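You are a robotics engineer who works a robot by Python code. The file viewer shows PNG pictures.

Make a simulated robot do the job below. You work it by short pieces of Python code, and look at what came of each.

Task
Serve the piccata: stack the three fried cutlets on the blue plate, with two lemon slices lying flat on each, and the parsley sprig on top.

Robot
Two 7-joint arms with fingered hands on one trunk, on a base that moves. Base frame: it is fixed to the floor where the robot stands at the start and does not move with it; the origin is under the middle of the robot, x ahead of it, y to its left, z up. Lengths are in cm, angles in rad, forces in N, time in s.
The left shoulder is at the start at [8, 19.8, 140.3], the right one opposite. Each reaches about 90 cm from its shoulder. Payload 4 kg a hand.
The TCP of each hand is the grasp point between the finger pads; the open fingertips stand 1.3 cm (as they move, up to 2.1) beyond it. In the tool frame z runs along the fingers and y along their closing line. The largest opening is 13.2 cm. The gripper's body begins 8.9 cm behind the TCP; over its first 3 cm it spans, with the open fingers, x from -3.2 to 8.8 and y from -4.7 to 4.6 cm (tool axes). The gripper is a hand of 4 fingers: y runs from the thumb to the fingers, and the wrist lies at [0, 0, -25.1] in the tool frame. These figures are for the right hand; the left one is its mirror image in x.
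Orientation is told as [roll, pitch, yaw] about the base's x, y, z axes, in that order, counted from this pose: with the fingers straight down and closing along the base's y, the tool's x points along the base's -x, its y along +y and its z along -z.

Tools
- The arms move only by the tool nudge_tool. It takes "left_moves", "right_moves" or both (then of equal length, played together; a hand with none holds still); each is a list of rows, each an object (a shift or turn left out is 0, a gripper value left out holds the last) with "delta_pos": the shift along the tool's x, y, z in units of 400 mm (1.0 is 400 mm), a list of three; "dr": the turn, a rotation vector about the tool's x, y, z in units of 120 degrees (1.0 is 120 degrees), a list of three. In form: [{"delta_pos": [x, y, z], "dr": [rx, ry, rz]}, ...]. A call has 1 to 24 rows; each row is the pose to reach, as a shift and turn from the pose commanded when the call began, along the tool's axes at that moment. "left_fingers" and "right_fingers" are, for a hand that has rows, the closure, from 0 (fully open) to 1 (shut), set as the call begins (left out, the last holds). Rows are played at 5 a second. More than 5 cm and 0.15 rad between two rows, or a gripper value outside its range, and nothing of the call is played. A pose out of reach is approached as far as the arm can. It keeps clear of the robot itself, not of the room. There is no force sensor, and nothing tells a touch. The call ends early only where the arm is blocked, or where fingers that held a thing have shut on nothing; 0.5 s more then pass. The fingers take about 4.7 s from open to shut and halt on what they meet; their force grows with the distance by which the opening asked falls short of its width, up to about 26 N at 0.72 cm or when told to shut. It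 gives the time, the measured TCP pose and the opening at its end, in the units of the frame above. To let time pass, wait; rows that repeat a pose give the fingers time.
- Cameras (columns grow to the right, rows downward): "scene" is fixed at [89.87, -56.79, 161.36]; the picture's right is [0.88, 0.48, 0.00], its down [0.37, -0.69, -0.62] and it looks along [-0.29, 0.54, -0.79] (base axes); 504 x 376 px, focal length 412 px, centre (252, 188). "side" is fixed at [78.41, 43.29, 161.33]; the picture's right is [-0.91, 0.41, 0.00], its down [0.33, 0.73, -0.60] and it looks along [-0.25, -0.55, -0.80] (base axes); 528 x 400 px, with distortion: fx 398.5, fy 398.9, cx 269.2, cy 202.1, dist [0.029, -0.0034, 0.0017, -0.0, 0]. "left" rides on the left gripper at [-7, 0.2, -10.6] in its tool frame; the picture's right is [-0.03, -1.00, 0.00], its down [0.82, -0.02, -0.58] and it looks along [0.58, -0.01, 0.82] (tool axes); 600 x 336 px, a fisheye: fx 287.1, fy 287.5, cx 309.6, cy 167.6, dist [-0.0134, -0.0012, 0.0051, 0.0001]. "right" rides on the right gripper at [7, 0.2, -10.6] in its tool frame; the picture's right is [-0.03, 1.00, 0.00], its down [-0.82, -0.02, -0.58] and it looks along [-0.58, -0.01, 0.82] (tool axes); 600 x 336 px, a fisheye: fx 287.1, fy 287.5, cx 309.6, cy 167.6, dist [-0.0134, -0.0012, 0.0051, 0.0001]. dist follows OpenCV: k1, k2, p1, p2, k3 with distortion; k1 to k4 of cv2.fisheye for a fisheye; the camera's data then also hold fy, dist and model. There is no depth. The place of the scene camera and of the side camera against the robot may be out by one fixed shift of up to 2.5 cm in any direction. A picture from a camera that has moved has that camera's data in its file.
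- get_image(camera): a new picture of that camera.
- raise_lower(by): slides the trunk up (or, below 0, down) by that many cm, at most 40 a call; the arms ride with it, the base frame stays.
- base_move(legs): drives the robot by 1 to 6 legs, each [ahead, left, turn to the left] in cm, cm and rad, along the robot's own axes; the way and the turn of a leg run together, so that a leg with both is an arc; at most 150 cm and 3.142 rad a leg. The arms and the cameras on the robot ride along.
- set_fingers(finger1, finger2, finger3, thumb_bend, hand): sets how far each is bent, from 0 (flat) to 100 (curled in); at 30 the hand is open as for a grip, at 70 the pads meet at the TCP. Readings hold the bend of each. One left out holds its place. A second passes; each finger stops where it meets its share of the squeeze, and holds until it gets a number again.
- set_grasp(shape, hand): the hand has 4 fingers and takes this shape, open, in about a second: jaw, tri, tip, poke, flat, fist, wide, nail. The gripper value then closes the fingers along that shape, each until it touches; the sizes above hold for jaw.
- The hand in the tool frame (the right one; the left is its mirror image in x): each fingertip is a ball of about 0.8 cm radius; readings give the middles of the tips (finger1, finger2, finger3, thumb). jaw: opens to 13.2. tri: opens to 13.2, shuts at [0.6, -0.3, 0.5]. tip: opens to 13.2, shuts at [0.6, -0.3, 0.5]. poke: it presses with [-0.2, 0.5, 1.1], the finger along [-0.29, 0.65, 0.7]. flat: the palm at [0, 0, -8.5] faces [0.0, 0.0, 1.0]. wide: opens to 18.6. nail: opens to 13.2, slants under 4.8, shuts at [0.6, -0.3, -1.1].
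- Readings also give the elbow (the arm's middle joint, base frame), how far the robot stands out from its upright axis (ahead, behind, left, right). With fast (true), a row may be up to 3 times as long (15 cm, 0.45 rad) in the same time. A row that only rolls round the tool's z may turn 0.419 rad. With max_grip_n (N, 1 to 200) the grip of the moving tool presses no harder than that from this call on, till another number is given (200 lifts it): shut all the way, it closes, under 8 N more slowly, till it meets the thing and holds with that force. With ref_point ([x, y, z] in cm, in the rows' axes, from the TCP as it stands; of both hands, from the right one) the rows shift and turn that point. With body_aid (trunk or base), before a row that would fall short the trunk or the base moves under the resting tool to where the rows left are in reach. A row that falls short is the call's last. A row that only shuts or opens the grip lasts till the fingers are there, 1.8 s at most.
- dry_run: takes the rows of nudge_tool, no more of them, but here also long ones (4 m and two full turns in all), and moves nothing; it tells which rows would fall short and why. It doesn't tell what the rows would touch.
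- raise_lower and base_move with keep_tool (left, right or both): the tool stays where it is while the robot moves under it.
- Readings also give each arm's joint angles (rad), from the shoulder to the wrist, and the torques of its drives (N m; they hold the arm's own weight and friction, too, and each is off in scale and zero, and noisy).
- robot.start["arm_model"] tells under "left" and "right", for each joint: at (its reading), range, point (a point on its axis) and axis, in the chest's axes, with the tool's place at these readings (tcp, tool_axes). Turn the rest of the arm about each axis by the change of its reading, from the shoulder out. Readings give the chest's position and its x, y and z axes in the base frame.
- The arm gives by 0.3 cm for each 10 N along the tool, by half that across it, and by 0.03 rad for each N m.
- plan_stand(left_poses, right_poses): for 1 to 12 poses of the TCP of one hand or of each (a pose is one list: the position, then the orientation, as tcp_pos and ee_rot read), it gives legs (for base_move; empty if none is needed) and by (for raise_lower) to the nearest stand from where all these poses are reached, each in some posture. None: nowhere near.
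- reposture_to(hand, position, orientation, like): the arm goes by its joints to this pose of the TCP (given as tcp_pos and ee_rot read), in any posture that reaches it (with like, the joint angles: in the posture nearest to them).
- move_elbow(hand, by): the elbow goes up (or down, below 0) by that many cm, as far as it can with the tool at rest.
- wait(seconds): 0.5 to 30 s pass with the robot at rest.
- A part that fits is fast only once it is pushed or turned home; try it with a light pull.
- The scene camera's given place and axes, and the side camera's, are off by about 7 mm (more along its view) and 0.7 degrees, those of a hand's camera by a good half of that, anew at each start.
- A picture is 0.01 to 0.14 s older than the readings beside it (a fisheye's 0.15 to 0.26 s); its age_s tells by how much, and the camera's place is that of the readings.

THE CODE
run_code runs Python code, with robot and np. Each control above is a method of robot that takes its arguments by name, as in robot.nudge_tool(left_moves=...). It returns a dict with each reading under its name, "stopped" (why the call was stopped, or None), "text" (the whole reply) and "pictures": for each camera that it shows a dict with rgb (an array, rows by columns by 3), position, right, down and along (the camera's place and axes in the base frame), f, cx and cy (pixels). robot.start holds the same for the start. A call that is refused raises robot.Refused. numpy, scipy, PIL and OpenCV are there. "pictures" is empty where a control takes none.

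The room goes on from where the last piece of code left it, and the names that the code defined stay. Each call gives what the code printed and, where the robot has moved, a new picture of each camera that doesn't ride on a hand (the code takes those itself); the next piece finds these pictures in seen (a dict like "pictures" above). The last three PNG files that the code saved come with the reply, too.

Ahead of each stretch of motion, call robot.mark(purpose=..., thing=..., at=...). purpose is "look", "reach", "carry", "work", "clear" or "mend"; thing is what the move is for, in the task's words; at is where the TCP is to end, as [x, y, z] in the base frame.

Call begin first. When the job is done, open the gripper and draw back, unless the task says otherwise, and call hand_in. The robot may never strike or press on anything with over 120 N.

Request:
begin()

```text
The code runs in /workdir/runs/start0.
time: 0.0
left_tcp_pos: [36.88, 12.35, 105.08]
left_ee_rot: [0.002, 0.0, 0.002]
left_width: 13.19
left_shape: jaw
left_bend: [30.0, 30.0, 30.0, 30.0]
left_fingertips: [[-1.78, 7.42, 0.45], [1.79, 7.44, 0.56], [1.78, -7.43, 0.48], [-1.78, -7.45, 0.43]]
left_joint angles: [-0.253, -0.897, 1.635, 1.3, 1.927, 2.775, -2.532]
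left_joint torques: [-0.34, 5.17, 12.8, 5.91, 0.0, 0.02, 0.08]
left_elbow: [8.78, 19.53, 119.63]
right_tcp_pos: [36.36, -13.47, 105.17]
right_ee_rot: [-0.001, 0.001, 0.0]
right_width: 13.19
right_shape: jaw
right_bend: [30.0, 30.0, 30.0, 30.0]
right_fingertips: [[1.79, 7.45, 0.44], [-1.75, 7.47, 0.49], [-1.77, -7.44, 0.52], [1.76, -7.37, 0.5]]
right_joint angles: [-0.218, -0.895, 1.587, 1.368, 1.847, 2.861, 0.494]
right_joint torques: [-0.74, 3.54, 11.39, 5.89, -0.1, -0.06, -0.05]
right_elbow: [8.48, -19.71, 119.32]
trunk travel left (down, up): [-81.2, 2.8]
robot x, y, heading: [-0.27, 0.08, -0.002]
stands out: [46.3, 27.5, 29.7, 29.0]
chest position: [0.15, 0.08, 140.35]
chest axes: [[1.0, 0.0, -0.0009], [0.0, 1.0, 0.0], [0.0009, 0.0, 1.0]]
at 0 s; pictures: scene, side
```

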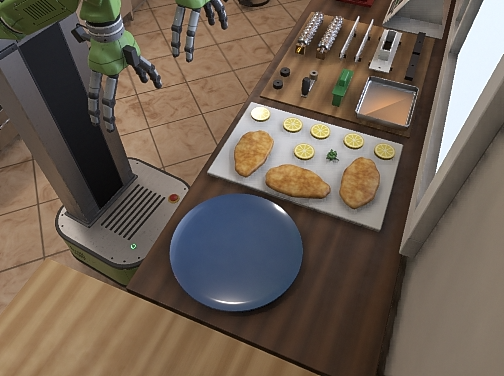

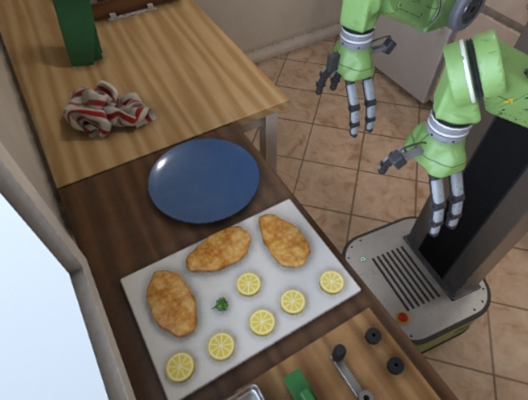

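```python
from PIL import Image
import cv2, json
print(robot.start.keys())
for k,v in robot.start['pictures'].items():
    print(k,{a:b for a,b in v.items() if a!='rgb'})
print(robot.start['arm_model'])
def sv(p,name,s=2,box=None):
    im=Image.fromarray(np.asarray(p['rgb']).astype(np.uint8))
    if box: im=im.crop(box)
    im=im.resize((int(im.width*s),int(im.height*s)),Image.LANCZOS); im.save(name)
S0=robot.start['pictures']
sv(S0['scene'],'a.png',4,(140,80,440,330)); sv(S0['side'],'b.png',4,(100,120,400,400))
L=robot.get_image(camera='left'); R=robot.get_image(camera='right')
print(L.keys(), {a:b for a,b in L['pictures']['left'].items() if a!='rgb'})
Image.fromarray(np.vstack([L['pictures']['left']['rgb'],R['pictures']['right']['rgb']]).astype(np.uint8)).resize((1200,1344)).save('c.png')
```

```text
dict_keys(['stopped', 'text', 'time', 'left_tcp_pos', 'left_ee_rot', 'left_width', 'left_shape', 'left_bend', 'left_fingertips', 'left_joint angles', 'left_joint torques', 'left_elbow', 'right_tcp_pos', 'right_ee_rot', 'right_width', 'right_shape', 'right_bend', 'right_fingertips', 'right_joint angles', 'right_joint torques', 'right_elbow', 'trunk travel left (down, up)', 'robot x, y, heading', 'stands out', 'chest position', 'chest axes', 'pictures', 'arm_model'])
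scene {'position': array([ 89.87, -56.79, 161.36]), 'right': array([0.8795, 0.4759, 0.    ]), 'down': array([ 0.3749, -0.6929, -0.616 ]), 'along': array([-0.2931,  0.5418, -0.7878]), 'f': 412.3, 'cx': 252.0, 'cy': 188.0, 'age_s': 0.075}
right {'position': array([ 29.48, -13.41, 115.64]), 'right': array([2.570e-02, 9.997e-01, 3.000e-04]), 'down': array([ 0.8164, -0.0211,  0.577 ]), 'along': array([ 0.5768, -0.0146, -0.8167]), 'f': 287.1, 'cx': 309.6, 'cy': 167.6, 'fy': 287.5, 'dist': array([-0.0134, -0.0012,  0.0051,  0.0001]), 'model': 'fisheye', 'age_s': 0.186}
left {'position': array([ 43.92,  12.45, 115.71]), 'right': array([ 0.0268, -0.9997,  0.0011]), 'down': array([-0.8147, -0.0211,  0.5794]), 'along': array([-0.5792, -0.0164, -0.815 ]), 'f': 287.1, 'cx': 309.6, 'cy': 167.6, 'fy': 287.5, 'dist': array([-0.0134, -0.0012,  0.0051,  0.0001]), 'model': 'fisheye', 'age_s': 0.229}
side {'position': array([ 78.41,  43.29, 161.33]), 'right': array([-0.9115,  0.4113,  0.    ]), 'down': array([ 0.3282,  0.7272, -0.6029]), 'along': array([-0.248 , -0.5495, -0.7978]), 'f': 398.5, 'cx': 269.2, 'cy': 202.1, 'fy': 398.9, 'dist': array([ 0.029 , -0.0034,  0.0017, -0.    ,  0.    ]), 'model': 'radial', 'age_s': 0.088}
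{'left': {'at': [-0.25377, -0.89658, 1.63468, 1.29957, 1.92597, 2.7749, -2.53247], 'range': [[-1.8675, 1.8675], [-1.15192, 2.16421], [-0.45379, 1.65806], [0.03491, 2.56563], [-2.86234, 2.86234], [-2.86234, 2.86234], [-3.00197, 3.00197]], 'point': [[7.86, 19.76, 10.03], [7.87, 19.76, 0.02], [-4.82, 23.05, -10.47], [8.71, 19.54, -20.46], [18.72, 16.95, -19.28], [36.64, 12.29, -9.93], [36.65, 12.29, -16.93]], 'axis': [[-0.0009, 0.0, 1.0], [-0.2511, -0.968, -0.0002], [-0.2511, -0.968, -0.0002], [-0.2511, -0.968, -0.0002], [-0.864, 0.2243, -0.4508], [-0.7108, 0.4954, 0.4993], [-0.0011, 0.0002, 1.0]], 'slides': [False, False, False, False, False, False, False], 'tcp': [36.67, 12.29, -35.06], 'tool_axes': [[-1.0, -0.0001, -0.0011], [-0.0001, 1.0, -0.0002], [0.0011, -0.0002, -1.0]]}, 'right': {'at': [-0.21817, -0.89466, 1.58703, 1.36781, 1.84708, 2.86007, 0.49445], 'range': [[-1.8675, 1.8675], [-1.15192, 2.16421], [-0.45379, 1.65806], [0.03491, 2.56563], [-2.86234, 2.86234], [-2.86234, 2.86234], [-3.00197, 3.00197]], 'point': [[7.86, -19.75, 10.03], [7.87, -19.75, 0.02], [-4.91, -22.58, -10.5], [8.28, -19.66, -21.11], [18.34, -17.43, -19.69], [36.21, -13.47, -9.92], [36.22, -13.47, -16.92]], 'axis': [[0.0009, 0.0, -1.0], [0.2164, -0.9763, 0.0002], [0.2164, -0.9763, 0.0002], [0.2164, -0.9763, 0.0002], [0.8612, 0.191, 0.471], [0.7628, 0.4109, -0.4994], [0.001, 0.0002, -1.0]], 'slides': [False, False, False, False, False, False, False], 'tcp': [36.24, -13.47, -35.06], 'tool_axes': [[-1.0, 0.0001, -0.001], [0.0001, 1.0, 0.0002], [0.001, 0.0002, -1.0]]}}
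dict_keys(['stopped', 'text', 'taken', 'pictures']) {'position': array([ 43.92,  12.45, 115.71]), 'right': array([ 0.0268, -0.9997,  0.0011]), 'down': array([-0.8147, -0.0211,  0.5794]), 'along': array([-0.5792, -0.0164, -0.815 ]), 'f': 287.1, 'cx': 309.6, 'cy': 167.6, 'fy': 287.5, 'dist': array([-0.0134, -0.0012,  0.0051,  0.0001]), 'model': 'fisheye', 'age_s': 0.229}
at 0 s; pictures: a.png, b.png, c.png
```

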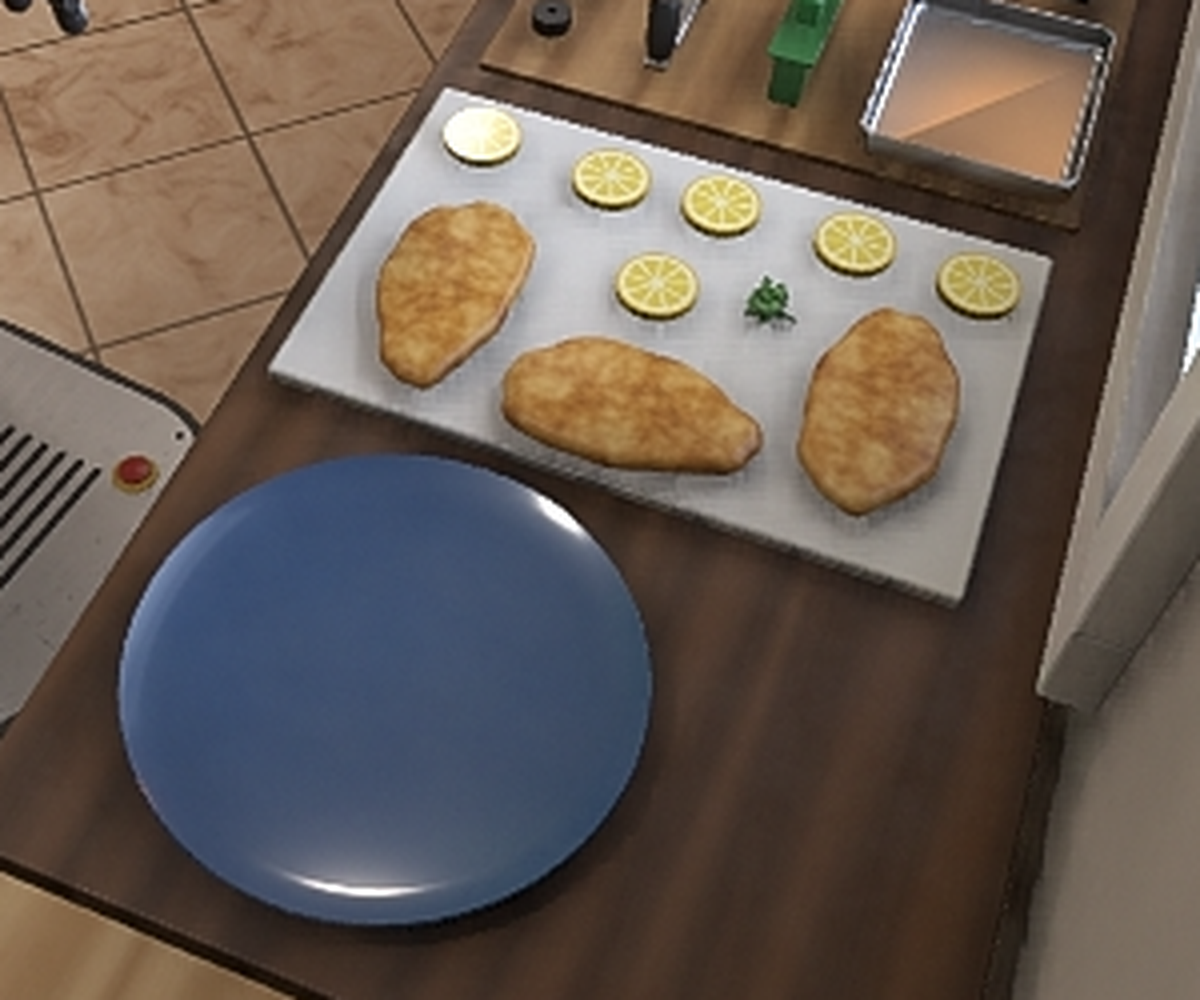

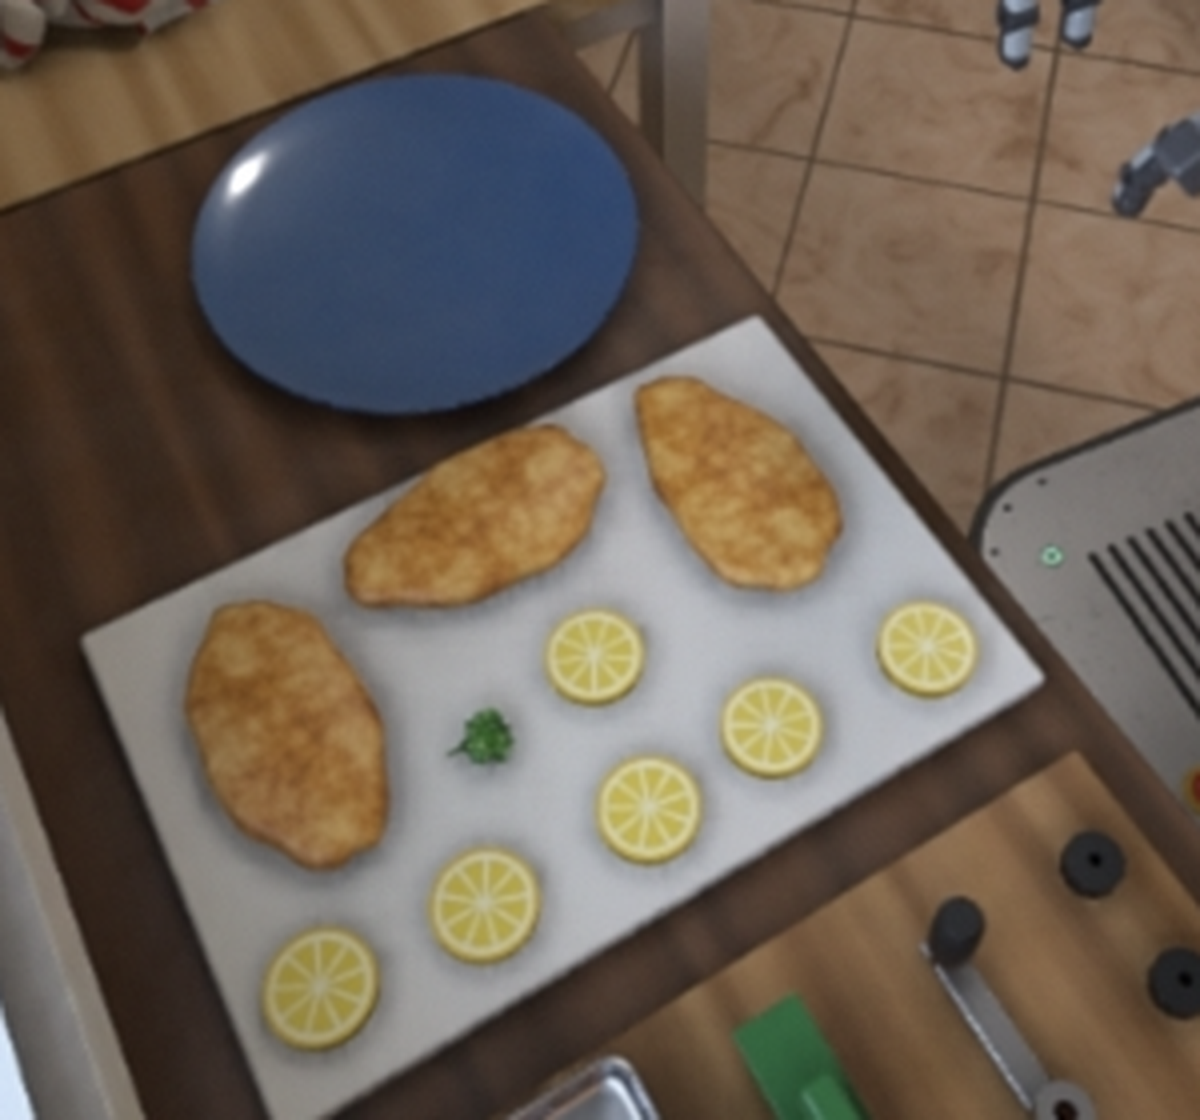

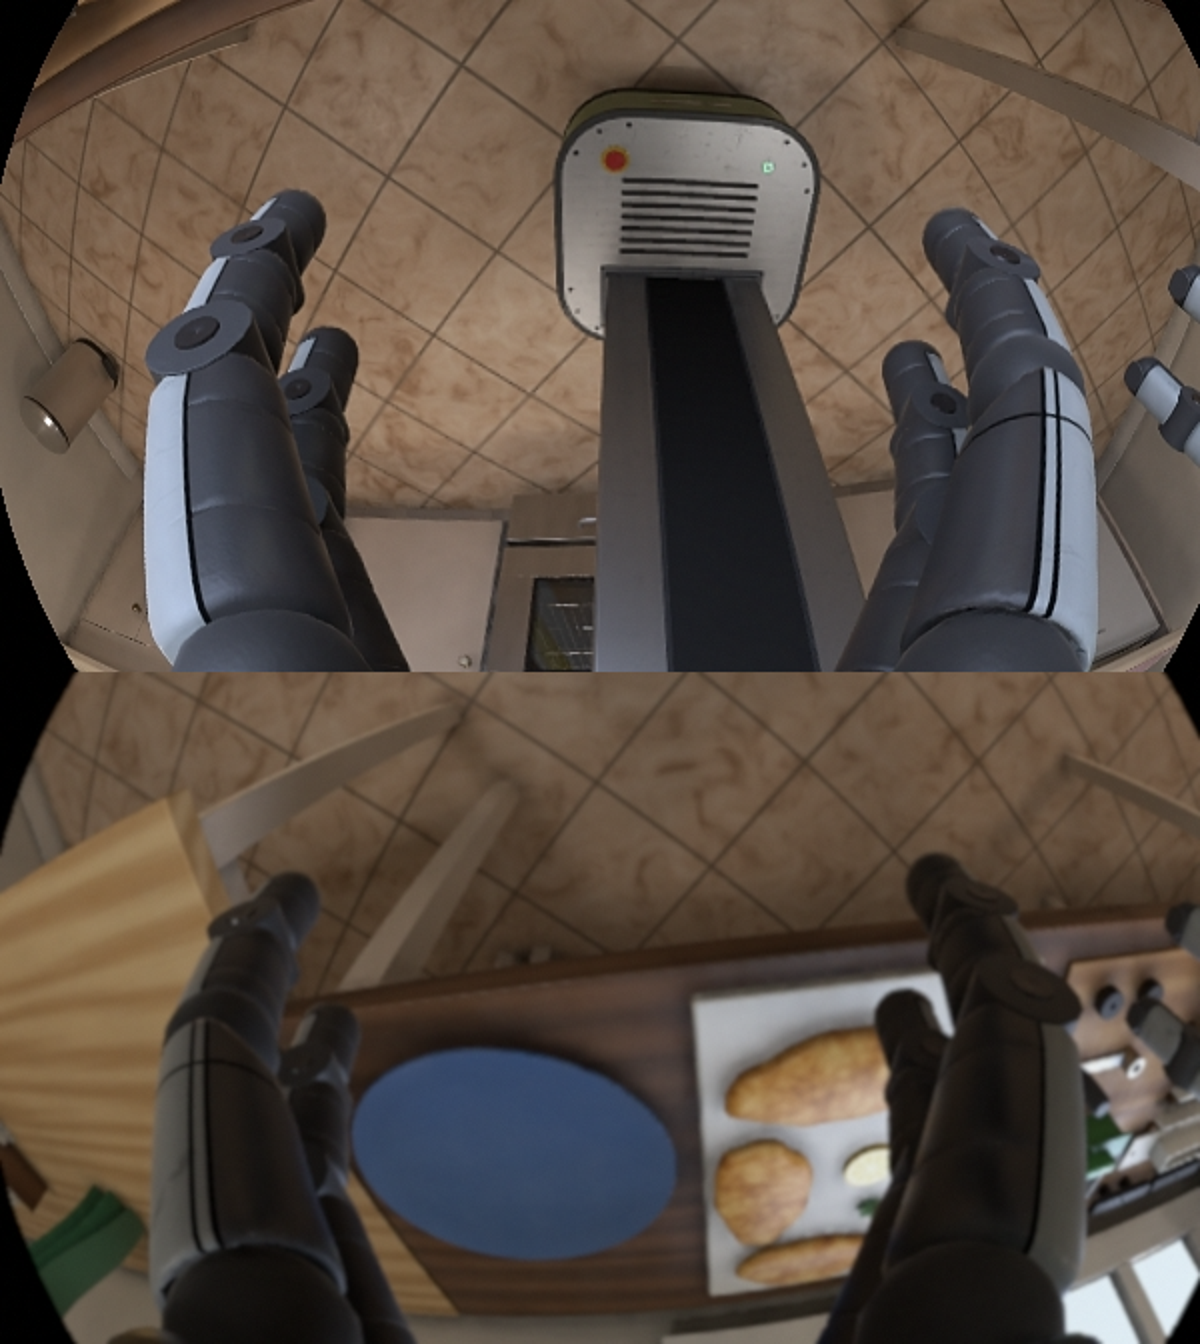

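```python
from scipy.spatial.transform import Rotation as Rot
from scipy.optimize import least_squares
def Kof(p): return np.array([[p['f'],0,p['cx']],[0,p.get('fy',p['f']),p['cy']],[0,0,1.]])
def Rof(p): return np.array([p['right'],p['down'],p['along']],float)
def ray(p,uv):
    uv=np.array(uv,float).reshape(-1,1,2); K=Kof(p)
    m=p.get('model')
    if m=='fisheye': n=cv2.fisheye.undistortPoints(uv,K,np.array(p['dist'],float))
    elif m=='radial': n=cv2.undistortPoints(uv,K,np.array(p['dist'],float))
    else: n=cv2.undistortPoints(uv,K,None)
    n=n.reshape(-1,2); d=np.c_[n,np.ones(len(n))]@Rof(p)
    d/=np.linalg.norm(d,axis=1)[:,None]
    return d if len(d)>1 else d[0]
def proj(p,X):
    X=np.array(X,float).reshape(-1,3); c=(X-p['position'])@Rof(p).T; K=Kof(p); m=p.get('model')
    if m=='fisheye': u,_=cv2.fisheye.projectPoints(c.reshape(-1,1,3),np.zeros(3),np.zeros(3),K,np.array(p['dist'],float))
    else: u,_=cv2.projectPoints(c.reshape(-1,1,3),np.zeros(3),np.zeros(3),K,np.array(p['dist'],float) if m else None)
    u=u.reshape(-1,2); return u if len(u)>1 else u[0]
def onz(p,uv,z):
    d=np.atleast_2d(ray(p,uv)); o=np.array(p['position']); X=o+d*((z-o[2])/d[:,2])[:,None]
    return X if len(X)>1 else X[0]
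def tri(obs):
    A=np.zeros((3,3));b=np.zeros(3);rs=[]
    for p,uv in obs:
        d=ray(p,uv);o=np.array(p['position']);M=np.eye(3)-np.outer(d,d);A+=M;b+=M@o;rs.append((o,M))
    X=np.linalg.solve(A,b); return X,[round(float(np.linalg.norm(M@(X-o))),2) for o,M in rs]
np.set_printoptions(precision=2,suppress=True,linewidth=150)
sc,sd=S0['scene'],S0['side']; R0=R['pictures']['right']; L0=L['pictures']['left']
fa=lambda x,y:(140+x/4-0.5,80+y/4-0.5); fb=lambda x,y:(100+x/4-0.5,120+y/4-0.5)
pts={'l1':((482,133),(927,646)),'l2':((611,176),(771,726)),'l3':((721,202),(649,807)),'l4':((855,241),(485,903)),'l5':((979,283),(321,987)),'l6':((657,283),(595,655)),
'pars':((769,301),(487,737)),'cNL':((446,88),(1044,680)),'cNR':((270,370),(757,316)),'cFR':((962,597),(82,638))}
for k,(a,b) in pts.items(): print(k,*tri([(sc,fa(*a)),(sd,fb(*b))]))
fr=lambda x,y:(x/2-.5,(y-672)/2-.5)
print(tri([(sc,fa(270,370)),(sd,fb(757,316)),(R0,fr(694,998))]))
print(tri([(sc,fa(962,597)),(sd,fb(82,638)),(R0,fr(711,1293))]))
print(tri([(sc,fa(446,88)),(sd,fb(1044,680)),(R0,fr(940,970))]))
sv(R0,'c.png',4,(150,130,480,336))
sv(sc,'a.png',5,(60,0,260,150)); sv(sd,'b.png',4,(290,0,528,260))
```

```text
l1 [52.72 16.17 88.64] [0.06, 0.06]
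l2 [61.67 16.69 88.46] [0.15, 0.15]
l3 [68.68 17.89 88.4 ] [0.23, 0.23]
l4 [77.21 18.8  88.22] [0.29, 0.29]
l5 [84.99 19.14 88.03] [0.34, 0.34]
l6 [67.99  9.69 88.25] [0.18, 0.18]
pars [74.43 11.51 88.27] [0.27, 0.27]
cNL [48.06 19.82 87.84] [0.06, 0.06]
cNR [50.79 -6.74 87.37] [0.02, 0.02]
cFR [91.15 -2.49 87.11] [0.21, 0.21]
(array([50.27, -7.78, 86.35]), [1.47, 0.31, 1.63])
(array([91.18, -3.33, 86.25]), [1.23, 0.26, 1.32])
(array([48.49, 16.22, 85.17]), [4.4, 3.16, 6.69])
at 0 s; pictures: c.png, a.png, b.png
```

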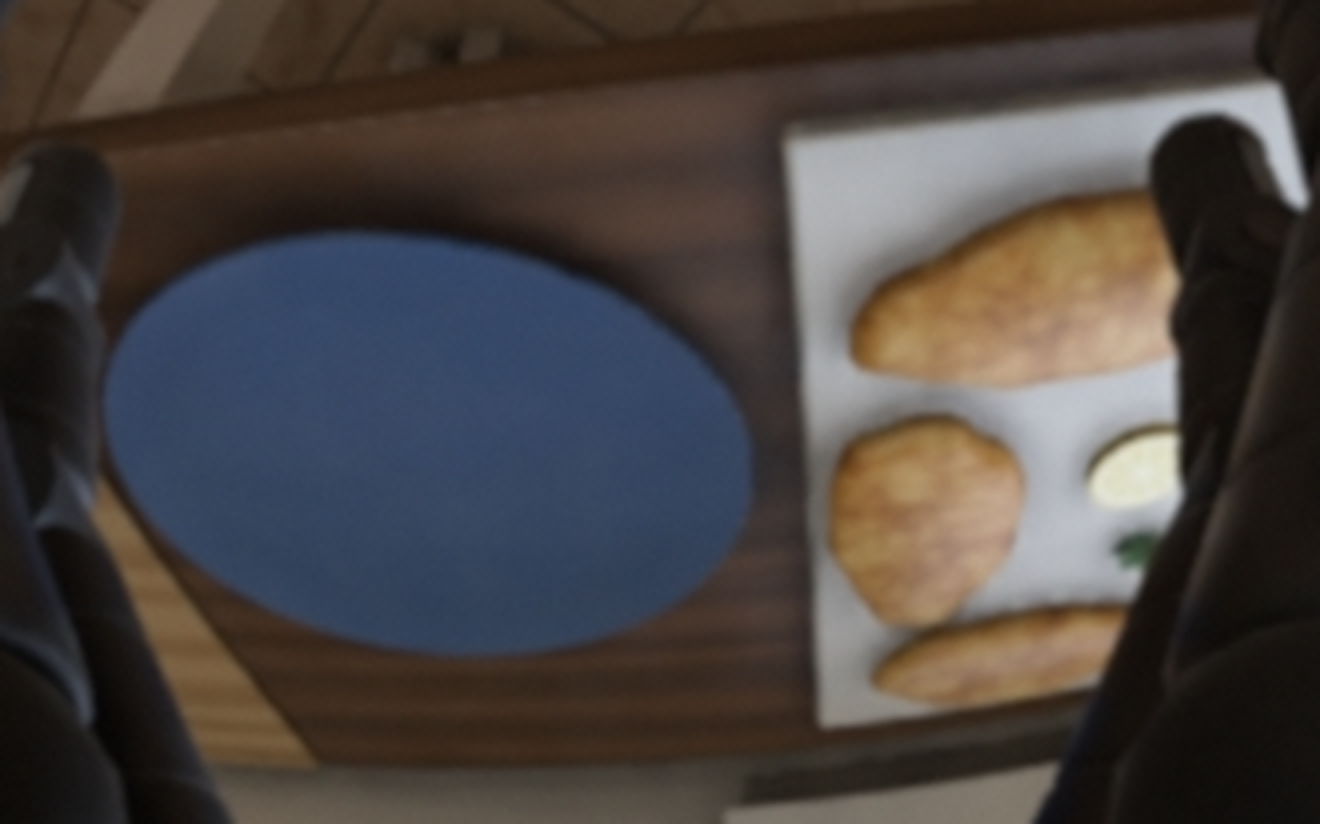

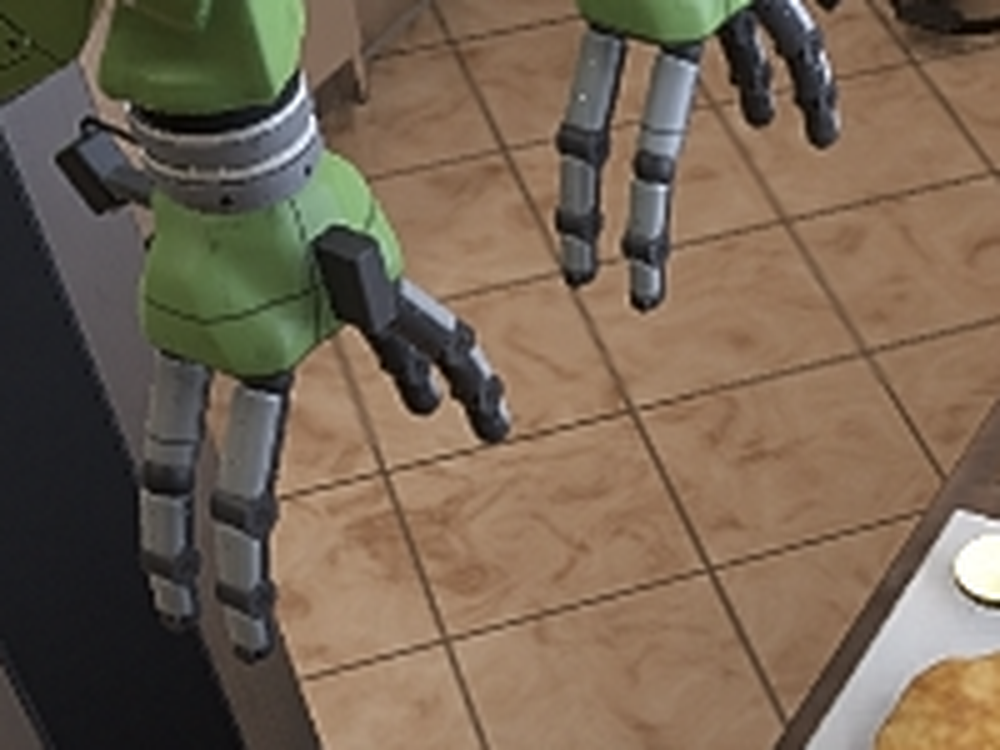

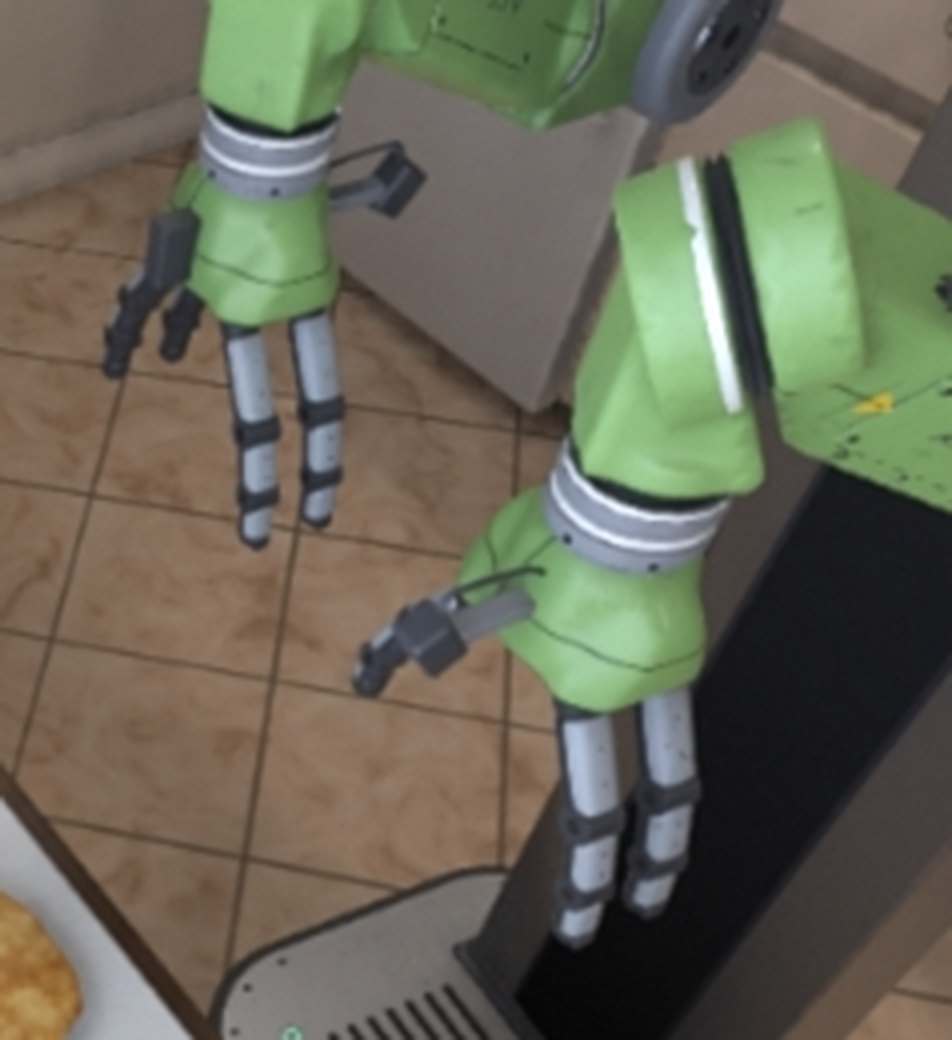

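```python
from PIL import ImageDraw
R00=np.diag([-1.,1,-1])
def Rtool(rpy): return Rot.from_euler('xyz',rpy).as_matrix()@R00
def tips(r,h):
    return np.array(r[h+'_tcp_pos'])+np.array(r[h+'_fingertips'])@Rtool(r[h+'_ee_rot']).T
def over(p,X,name,s=4,box=None,rad=None,col='red'):
    im=Image.fromarray(np.asarray(p['rgb']).astype(np.uint8))
    if box is None: box=(0,0,im.width,im.height)
    im=im.crop(box); im=im.resize((int(im.width*s),int(im.height*s)),Image.BICUBIC); d=ImageDraw.Draw(im)
    for x in np.atleast_2d(X):
        u=(proj(p,x)+.5-np.array(box[:2]))*s
        r=2 if rad is None else rad*p['f']/np.linalg.norm(x-p['position'])*s
        d.ellipse([u[0]-r,u[1]-r,u[0]+r,u[1]+r],outline=col)
    if name: im.save(name)
    return im
T=np.vstack([tips(robot.start,'right'),tips(robot.start,'left')]); print(T)
print((proj(sc,T)+.5-[60,0])*5); print((proj(sd,T)+.5-[290,0])*4)
over(sc,T,'a.png',5,(60,0,260,150),.8); over(sd,T,'b.png',4,(290,0,528,260),.8); over(R0,T,'c.png',2,None,.8)
```

```text
[[ 34.57  -6.02 104.72]
 [ 38.11  -6.   104.67]
 [ 38.13 -20.91 104.66]
 [ 34.6  -20.84 104.68]
 [ 38.65  19.77 104.64]
 [ 35.08  19.79 104.53]
 [ 35.11   4.92 104.59]
 [ 38.67   4.9  104.64]]
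[[391.3  451.87]
 [458.56 478.12]
 [223.19 699.92]
 [154.07 667.53]
 [786.96 182.11]
 [725.78 164.8 ]
 [551.32 322.98]
 [615.69 344.8 ]]
[[296.92 500.62]
 [238.15 521.02]
 [100.74 356.  ]
 [155.98 340.3 ]
 [544.55 905.68]
 [612.05 879.03]
 [409.73 646.69]
 [347.15 668.46]]
at 0 s; pictures: a.png, b.png, c.png
```

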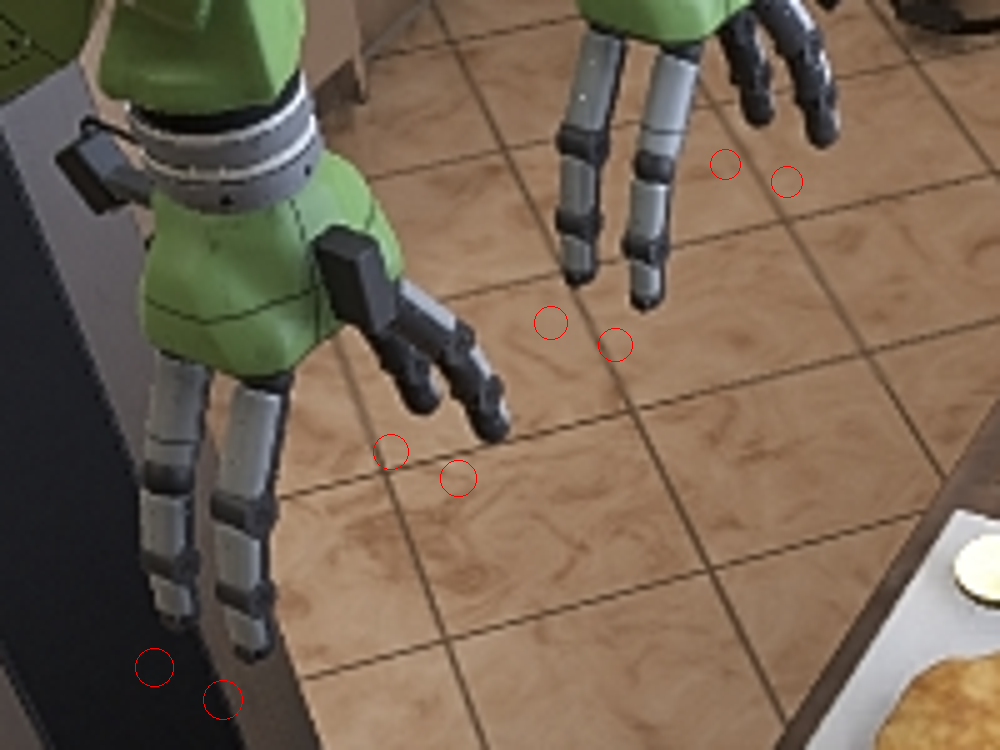

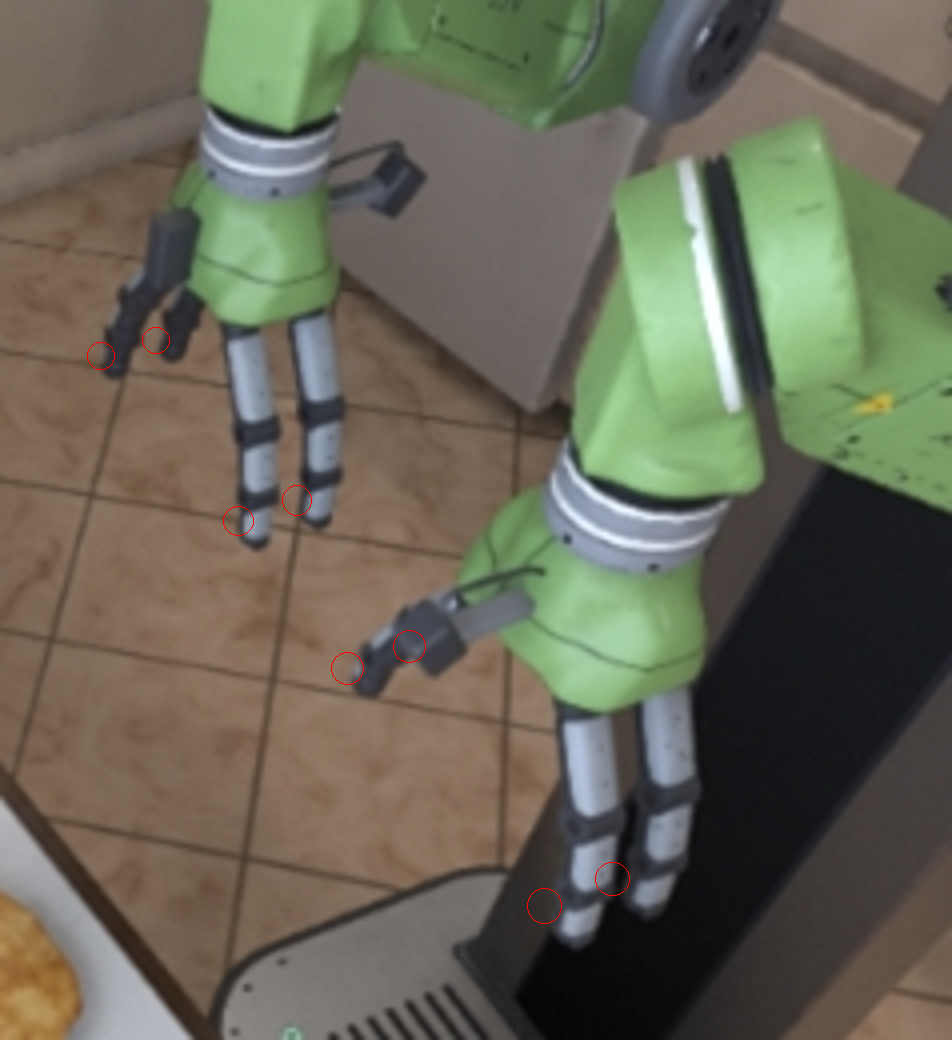

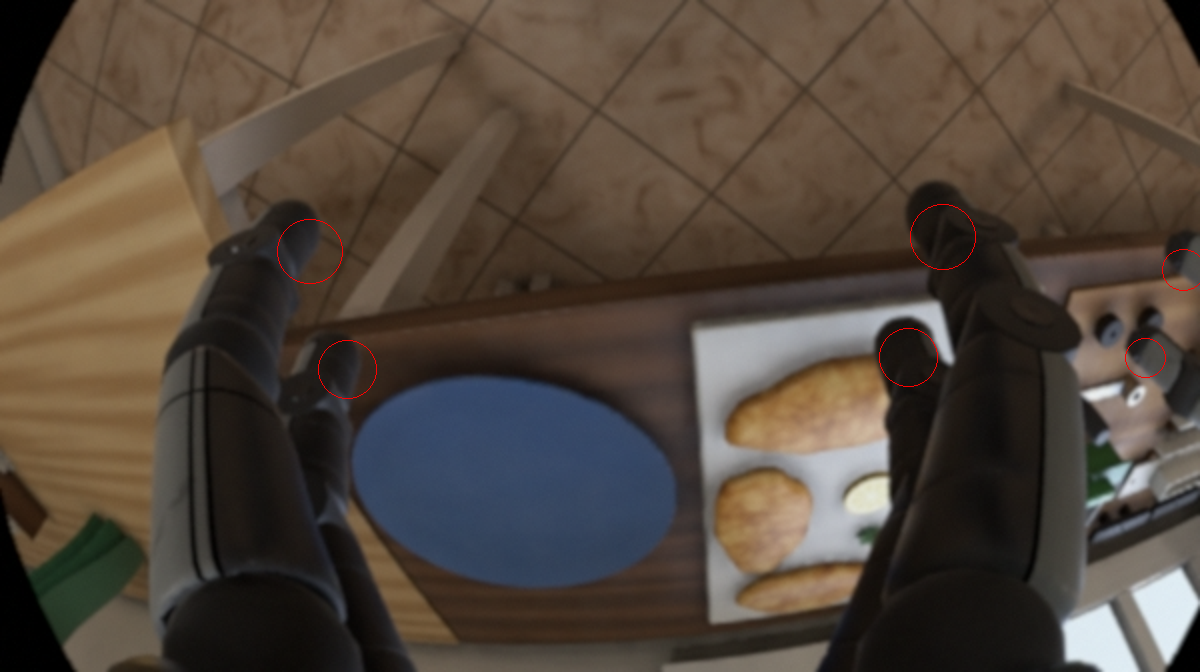

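```python
# observations: (camname, pic, key-or-XYZ, uv, sigma_px)
OBS=[]
def add(cam,p,k,uv,s=0.7): OBS.append((cam,p,k,np.array(uv,float),s))
for i,u in enumerate([(421,397),(490,424),(250,641),(177,611),(821,131),(759,110),(579,270),(646,293)]): add('scene',sc,T[i],(60+u[0]/5-.5,u[1]/5-.5),1.0)
for i,u in enumerate([(317,513),(256,534),(115,365),(173,348),(577,930),(647,901),None,(369,682)]):
    if u: add('side',sd,T[i],(290+u[0]/4-.5,u[1]/4-.5),1.0)
for i,u in enumerate([(938,213),(905,347),(331,361),(289,231)]): add('right',R0,T[i],(u[0]/2-.5,u[1]/2-.5),2.5)
for i,u in enumerate([(294,222),(329,356),(912,370),(954,241)]): add('left',L0,T[4+i],(u[0]/2-.5,u[1]/2-.5),2.5)
for k,(a,b) in pts.items():
    s=1.5 if k=='pars' else .5
    add('scene',sc,k,fa(*a),s); add('side',sd,k,fb(*b),s)
f4=lambda x,y:(150+x/4-.5,130+y/4-.5)
add('right',R0,'cNR',f4(786,140),1); add('right',R0,'cFR',f4(821,728),1); add('right',R0,'cNL',f4(1276,84),1.5);add('right',R0,'pars',f4(1140,550),2.5)
def corr(p,cam,P):
    q=dict(p); Rm=Rof(p); c=P[cam]
    q['position']=np.array(p['position'])+c[:3]@Rm+(P['shift'] if cam in('scene','side') else 0)
    Rn=Rot.from_rotvec(c[3:]).as_matrix().T@Rm
    q['right'],q['down'],q['along']=Rn; return q
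CAMS=['scene','side','right','left']
PL={'lem':['l1','l2','l3','l4','l5','l6'],'board':['cNL','cNR','cFR']}
def bundle(verbose=True):
    keys=sorted({o[2] for o in OBS if isinstance(o[2],str)})
    X0=[tri([(o[1],o[3]) for o in OBS if isinstance(o[2],str) and o[2]==k])[0] for k in keys]
    def unp(x):
        P={c:x[6*i:6*i+6] for i,c in enumerate(CAMS)};P['shift']=x[24:27]
        return P,{k:x[27+3*i:30+3*i] for i,k in enumerate(keys)}
    def res(x):
        P,X=unp(x);r=[];cache={}
        for cam,p,k,uv,s in OBS:
            if id(p) not in cache: cache[id(p)]=corr(p,cam,P)
            r+=list((proj(cache[id(p)],X[k] if isinstance(k,str) else k)-uv)/s)
        for c in CAMS:
            f=1 if c in('scene','side') else .6
            r+=list(P[c]/(f*np.array([.4,.4,.7,.007,.007,.007])))
        r+=list(P['shift']/1.3)
        for g in PL.values():
            z=np.array([X[k][2] for k in g if k in X]); r+=list((z-z.mean())/.04)
        for k in X:
            if k.startswith('floor'): r.append(X[k][2]/.1)
        return np.array(r)
    s=least_squares(res,np.r_[np.zeros(27),np.ravel(X0)],loss='soft_l1',f_scale=2,x_scale='jac')
    P,X=unp(s.x); sig=np.sqrt(np.diag(np.linalg.inv(s.jac.T@s.jac))); SP,SX=unp(sig)
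    if verbose:
        for c in CAMS: print(c,P[c][:3],np.degrees(P[c][3:]))
        print(P['shift'])
        for k in X: print(k,X[k],SX[k])
        r=res(s.x)[:2*len(OBS)].reshape(-1,2)
        print('big',[(o[0],o[2],rr) for o,rr in zip(OBS,r) if np.linalg.norm(rr)>2], 'rms',np.sqrt((r**2).mean()))
    return P,X
P,X=bundle()
```

```text
scene [-0.09 -0.08  0.63] [-0.41 -0.21 -0.47]
side [-0.23 -0.12  0.23] [ 0.27 -0.09  0.07]
right [0.27 0.36 0.35] [0.03 0.23 0.  ]
left [-0.19  0.13  0.83] [-0.   -0.04 -0.06]
[-0.28 -1.3  -1.  ]
cFR [90.72 -4.42 86.24] [0.25 0.2  0.17]
cNL [47.63 17.57 86.24] [0.14 0.14 0.17]
cNR [50.49 -8.94 86.22] [0.12 0.11 0.16]
l1 [52.23 13.96 87.02] [0.14 0.14 0.18]
l2 [61.22 14.51 87.01] [0.15 0.15 0.18]
l3 [68.23 15.74 87.01] [0.17 0.16 0.18]
l4 [76.74 16.69 87.01] [0.2  0.18 0.18]
l5 [84.5  17.08 87.  ] [0.23 0.2  0.18]
l6 [67.59  7.54 87.01] [0.17 0.15 0.18]
pars [73.96  9.43 87.01] [0.27 0.27 0.37]
big [('right', 'cNL', array([34.95, -2.89]))] rms 3.641331438838933
at 0 s; pictures: none, as the robot has not moved
```

```python
OBS[:]=[o for o in OBS if not(o[0]=='right' and isinstance(o[2],str) and o[2]=='cNL')]
P,X=bundle()
def ortho(p,z,x0,x1,y0,y1,s=20,grid=5):
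    # picture: up = +x, left = +y
    xs=x1-(np.arange(int((x1-x0)*s))+.5)/s; ys=y1-(np.arange(int((y1-y0)*s))+.5)/s
    G=np.stack(np.meshgrid(xs,ys,indexing='ij'),-1); W=np.concatenate([G,np.full(G.shape[:2]+(1,),z)],-1)
    c=(W-p['position'])@Rof(p).T
    a=c[...,0]/c[...,2];b=c[...,1]/c[...,2];r=np.hypot(a,b)+1e-9;m=p.get('model')
    if m=='fisheye':
        th=np.arctan2(np.hypot(c[...,0],c[...,1]),c[...,2]);k=p['dist'];td=th*(1+k[0]*th**2+k[1]*th**4+k[2]*th**6+k[3]*th**8)
        rr=np.hypot(c[...,0],c[...,1])+1e-9;a=c[...,0]/rr*td;b=c[...,1]/rr*td
    elif m=='radial':
        k=p['dist'];f=1+k[0]*r**2+k[1]*r**4;a,b=a*f+2*k[2]*a*b+k[3]*(r*r+2*a*a),b*f+k[2]*(r*r+2*b*b)+2*k[3]*a*b
    u=(a*p['f']+p['cx']).astype(np.float32);v=(b*p.get('fy',p['f'])+p['cy']).astype(np.float32)
    im=cv2.remap(np.asarray(p['rgb']).astype(np.uint8),u,v,cv2.INTER_CUBIC)
    if grid:
        im=Image.fromarray(im);d=ImageDraw.Draw(im,'RGBA')
        for x in np.arange(np.ceil(x0/grid)*grid,x1,grid): d.line([0,(x1-x)*s,im.width,(x1-x)*s],fill=(255,0,0,70));d.text((2,(x1-x)*s),'%g'%x,fill=(255,0,0,255))
        for y in np.arange(np.ceil(y0/grid)*grid,y1,grid): d.line([(y1-y)*s,0,(y1-y)*s,im.height],fill=(255,0,0,70));d.text(((y1-y)*s+2,2),'%g'%y,fill=(255,0,0,255))
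        im=np.array(im)
    return im
csc,csd,cR0=corr(sc,'scene',P),corr(sd,'side',P),corr(R0,'right',P)
Image.fromarray(ortho(csc,87.2,42,100,-42,24,16)).save('a.png');Image.fromarray(ortho(csd,87.2,42,100,-42,24,16)).save('b.png')
# plate rim fit
def blue_contour(p,up=4):
    im=cv2.resize(np.asarray(p['rgb']).astype(np.float32),None,fx=up,fy=up,interpolation=cv2.INTER_CUBIC)
    m=((im[...,2]-im[...,0])>12)&(im[...,0]<150)
    cs,_=cv2.findContours(m.astype(np.uint8),cv2.RETR_EXTERNAL,cv2.CHAIN_APPROX_NONE)
    u0=(proj(p,[63,-22,86])+.5)*up
    c=[c for c in cs if cv2.pointPolygonTest(c,tuple(map(float,u0)),False)>0][0]
    return (c[::10,0]+.5)/up-.5
CC=[(p,blue_contour(p)) for p in (csc,csd,cR0)]
def rp(x): return np.concatenate([np.linalg.norm(onz(p,c,x[2])[:,:2]-x[:2],axis=1)-x[3] for p,c in CC])
s=least_squares(rp,[63,-22,87,13],loss='soft_l1',f_scale=.1);print(s.x,np.std(s.fun))
```

```text
scene [-0.06 -0.05  0.64] [-0.39 -0.26 -0.46]
side [-0.2  -0.15  0.19] [ 0.23 -0.05  0.04]
right [0.31 0.36 0.43] [-0.02  0.09  0.08]
left [-0.19  0.13  0.83] [-0.   -0.04 -0.06]
[-0.2  -1.33 -0.97]
cFR [90.75 -4.43 86.2 ] [0.25 0.2  0.17]
cNL [47.52 17.64 86.19] [0.14 0.14 0.17]
cNR [50.49 -8.96 86.18] [0.12 0.11 0.16]
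l1 [52.2  13.99 86.98] [0.14 0.14 0.18]
l2 [61.21 14.53 86.97] [0.15 0.15 0.18]
l3 [68.22 15.76 86.97] [0.17 0.16 0.18]
l4 [76.75 16.72 86.97] [0.2  0.18 0.18]
l5 [84.51 17.1  86.96] [0.23 0.19 0.18]
l6 [67.59  7.56 86.97] [0.17 0.15 0.18]
pars [73.98  9.42 86.98] [0.27 0.27 0.37]
big [] rms 0.38080556592542286
[ 66.62 -22.93  86.91  13.46] 0.16400673336304586
at 0 s; pictures: a.png, b.png
```

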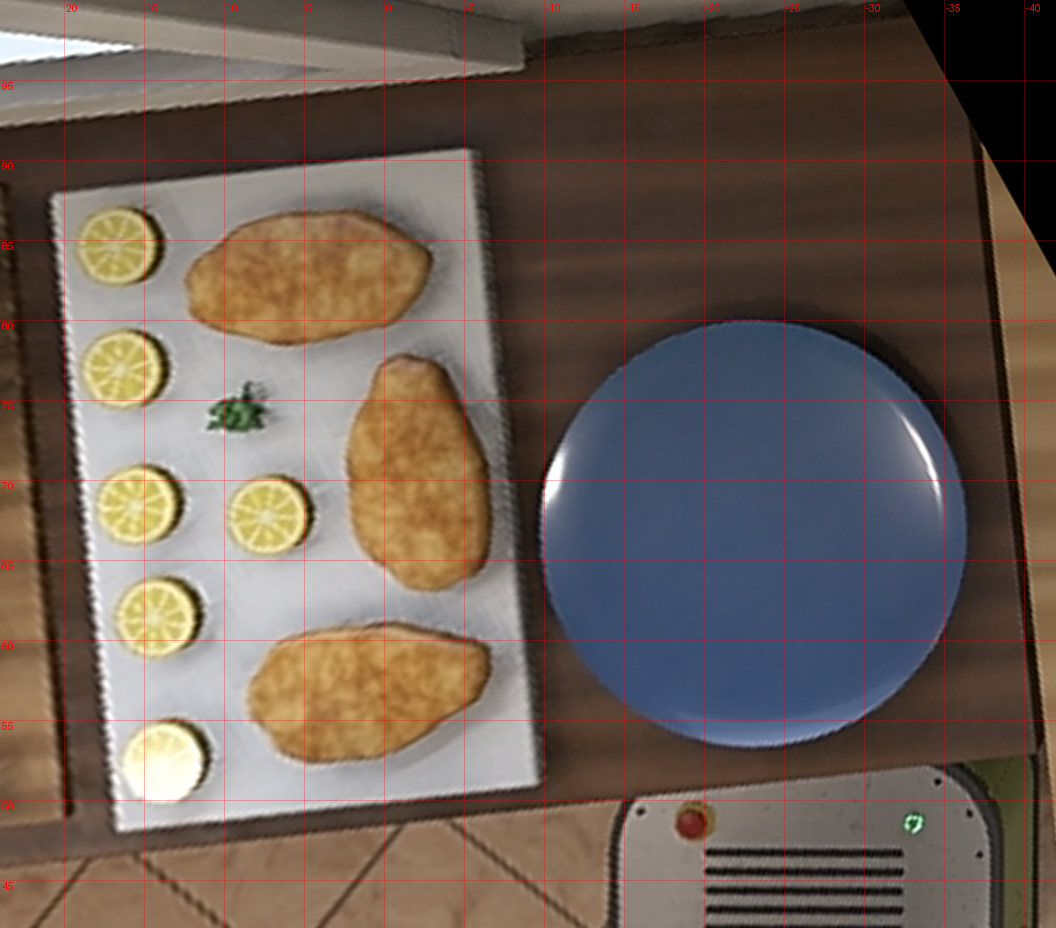

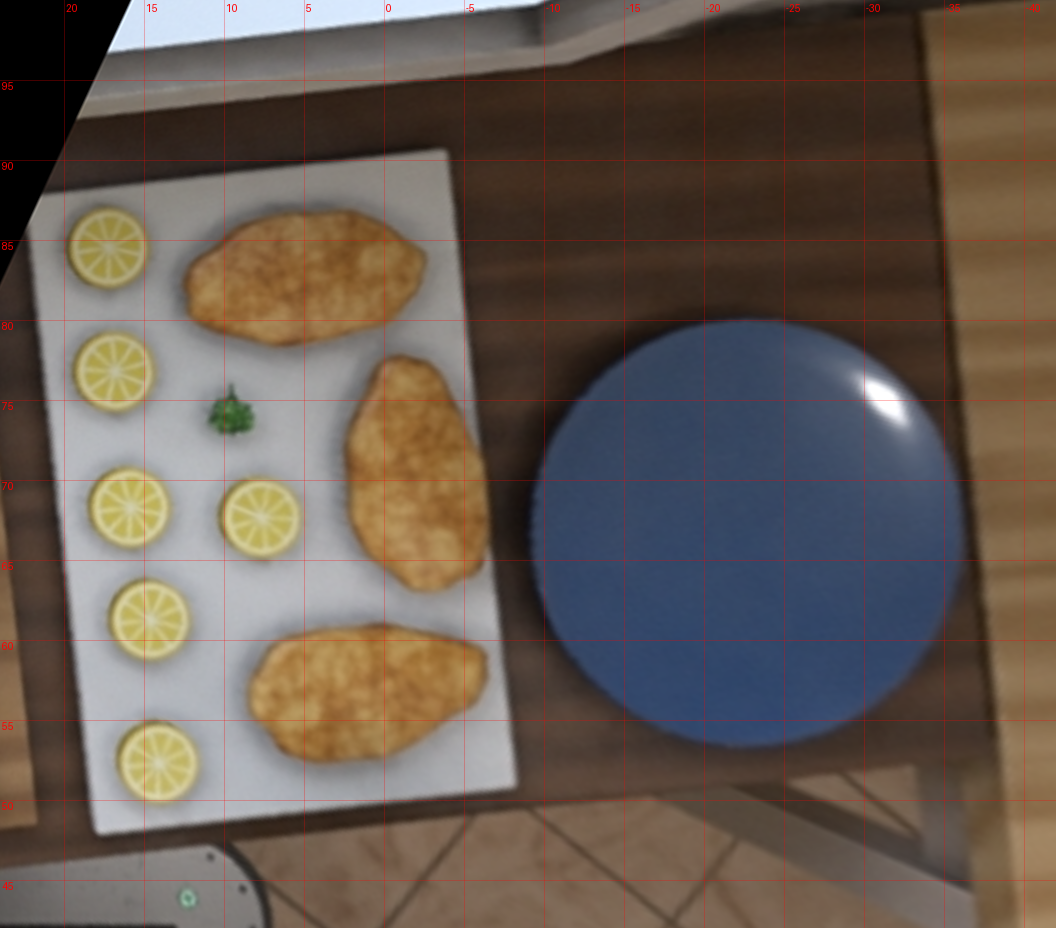

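```python
from scipy import ndimage as ndi
def cutmask(im):
    im=im.astype(float); return (im[...,0]-im[...,2]>45)&(im[...,0]-im[...,1]>18)&(im[...,0]>110)
def blob(p,z,c,half=10,s=20,fn=cutmask):
    im=ortho(p,z,c[0]-half,c[0]+half,c[1]-half,c[1]+half,s,0); m=ndi.binary_fill_holes(ndi.binary_opening(fn(im),iterations=2))
    lab,n=ndi.label(m); m=lab==lab[int(half*s),int(half*s)]
    i,j=np.nonzero(m); Q=np.c_[c[0]+half-(i+.5)/s,c[1]+half-(j+.5)/s]; mu=Q.mean(0); w,v=np.linalg.eigh(np.cov(Q.T)); a=v[:,1]
    ang=np.degrees(np.arctan2(a[1],a[0]))%180; a=np.array([np.cos(np.radians(ang)),np.sin(np.radians(ang))]); b=np.array([-a[1],a[0]])
    u=(Q-mu)@a; t=(Q-mu)@b
    return dict(c=mu,ang=round(ang,1),u=np.array([u.min(),u.max()]),w=np.array([[t[abs(u-k)<.1].min(),t[abs(u-k)<.1].max()] for k in(-1.8,0,1.8)]).ravel(),area=round(len(Q)/s/s,1))
CUT={'A':(56.7,1.5),'B':(70.3,-2),'C':(82.7,5)}
for k,c in CUT.items():
    for p in(csc,csd): print(k,blob(p,87.1,c))
def ncc_h(p,q,c,h=1.8,zs=np.arange(86,89,.05)):
    o=[]
    for z in zs:
        g=[ortho(pp,z,c[0]-h,c[0]+h,c[1]-h,c[1]+h,10,0).astype(float)[...,1] for pp in(p,q)]
        g=[ndi.gaussian_filter(x,1.5)-ndi.gaussian_filter(x,8) for x in g]; o.append(np.corrcoef(g[0].ravel(),g[1].ravel())[0,1])
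    i=np.argmax(o); return round(zs[i],2),round(o[i],2)
for k,c in CUT.items():
    d=np.array([1,.1]) if k=='B' else np.array([-.1,1])
    print(k,[ncc_h(csc,csd,np.array(c)+t*d) for t in(-4,-2,0,2,4)])
print([ncc_h(csc,csd,X[k],1.4) for k in PL['lem']])
print('legs',onz(cR0,(1066/2,90/2),0),onz(cR0,(505/2,112/2),0),onz(cR0,(455/2,38/2),0),onz(L0,(897/2,38/2),0),onz(L0,(245/2,33/2),0))
print('red btn',tri([(csc,fa(135,470)),(csd,(402,317.5)),(L0,(615/2,160/2))]))
print('base front',onz(L0,(680/2,92/2),12),onz(L0,(680/2,117/2),24))
sv(sc,'a.png',3); sv(sd,'b.png',3)
```

```text
A {'c': array([56.8 ,  1.53]), 'ang': np.float64(99.2), 'u': array([-7.96,  7.14]), 'w': array([-3.75,  4.06, -4.04,  4.32, -4.13,  4.13]), 'area': 97.4}
A {'c': array([56.82,  1.27]), 'ang': np.float64(98.2), 'u': array([-7.91,  7.18]), 'w': array([-3.88,  4.05, -3.96,  4.3 , -4.11,  4.2 ]), 'area': 97.9}
B {'c': array([69.9 , -1.77]), 'ang': np.float64(10.1), 'u': array([-7.03,  7.83]), 'w': array([-4.02,  4.37, -4.03,  4.1 , -3.77,  3.95]), 'area': 94.8}
B {'c': array([69.95, -2.1 ]), 'ang': np.float64(10.0), 'u': array([-7.04,  7.74]), 'w': array([-4.09,  4.51, -4.26,  4.27, -3.9 ,  3.9 ]), 'area': 98.0}
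C {'c': array([82.53,  5.1 ]), 'ang': np.float64(95.5), 'u': array([-7.59,  7.43]), 'w': array([-3.94,  3.79, -3.97,  4.02, -4.04,  3.76]), 'area': 94.3}
C {'c': array([82.5 ,  4.88]), 'ang': np.float64(96.5), 'u': array([-7.59,  7.47]), 'w': array([-3.91,  3.76, -4.11,  3.95, -4.01,  3.84]), 'area': 93.0}
A [(np.float64(87.8), np.float64(0.87)), (np.float64(87.85), np.float64(0.97)), (np.float64(87.85), np.float64(0.98)), (np.float64(87.85), np.float64(0.98)), (np.float64(87.8), np.float64(0.93))]
B [(np.float64(87.8), np.float64(0.98)), (np.float64(87.8), np.float64(0.98)), (np.float64(87.8), np.float64(0.98)), (np.float64(87.8), np.float64(0.98)), (np.float64(87.8), np.float64(0.97))]
C [(np.float64(87.75), np.float64(0.99)), (np.float64(87.75), np.float64(0.99)), (np.float64(87.75), np.float64(0.98)), (np.float64(87.75), np.float64(0.98)), (np.float64(87.75), np.float64(0.98))]
[(np.float64(87.15), np.float64(0.58)), (np.float64(87.05), np.float64(0.84)), (np.float64(87.0), np.float64(0.88)), (np.float64(87.0), np.float64(0.86)), (np.float64(86.9), np.float64(0.87)), (np.float64(87.0), np.float64(0.88))]
legs [41.56 95.85  0.  ] [ 55.37 -36.8    0.  ] [ 38.69 -45.65   0.  ] [ 39.07 -45.74   0.  ] [41.35 95.    0.  ]
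red btn (array([15.1 , 12.62, 26.92]), [0.48, 0.52, 0.38])
base front [24.01  0.87 12.  ] [22.1   1.95 24.  ]
at 0 s; pictures: a.png, b.png
```

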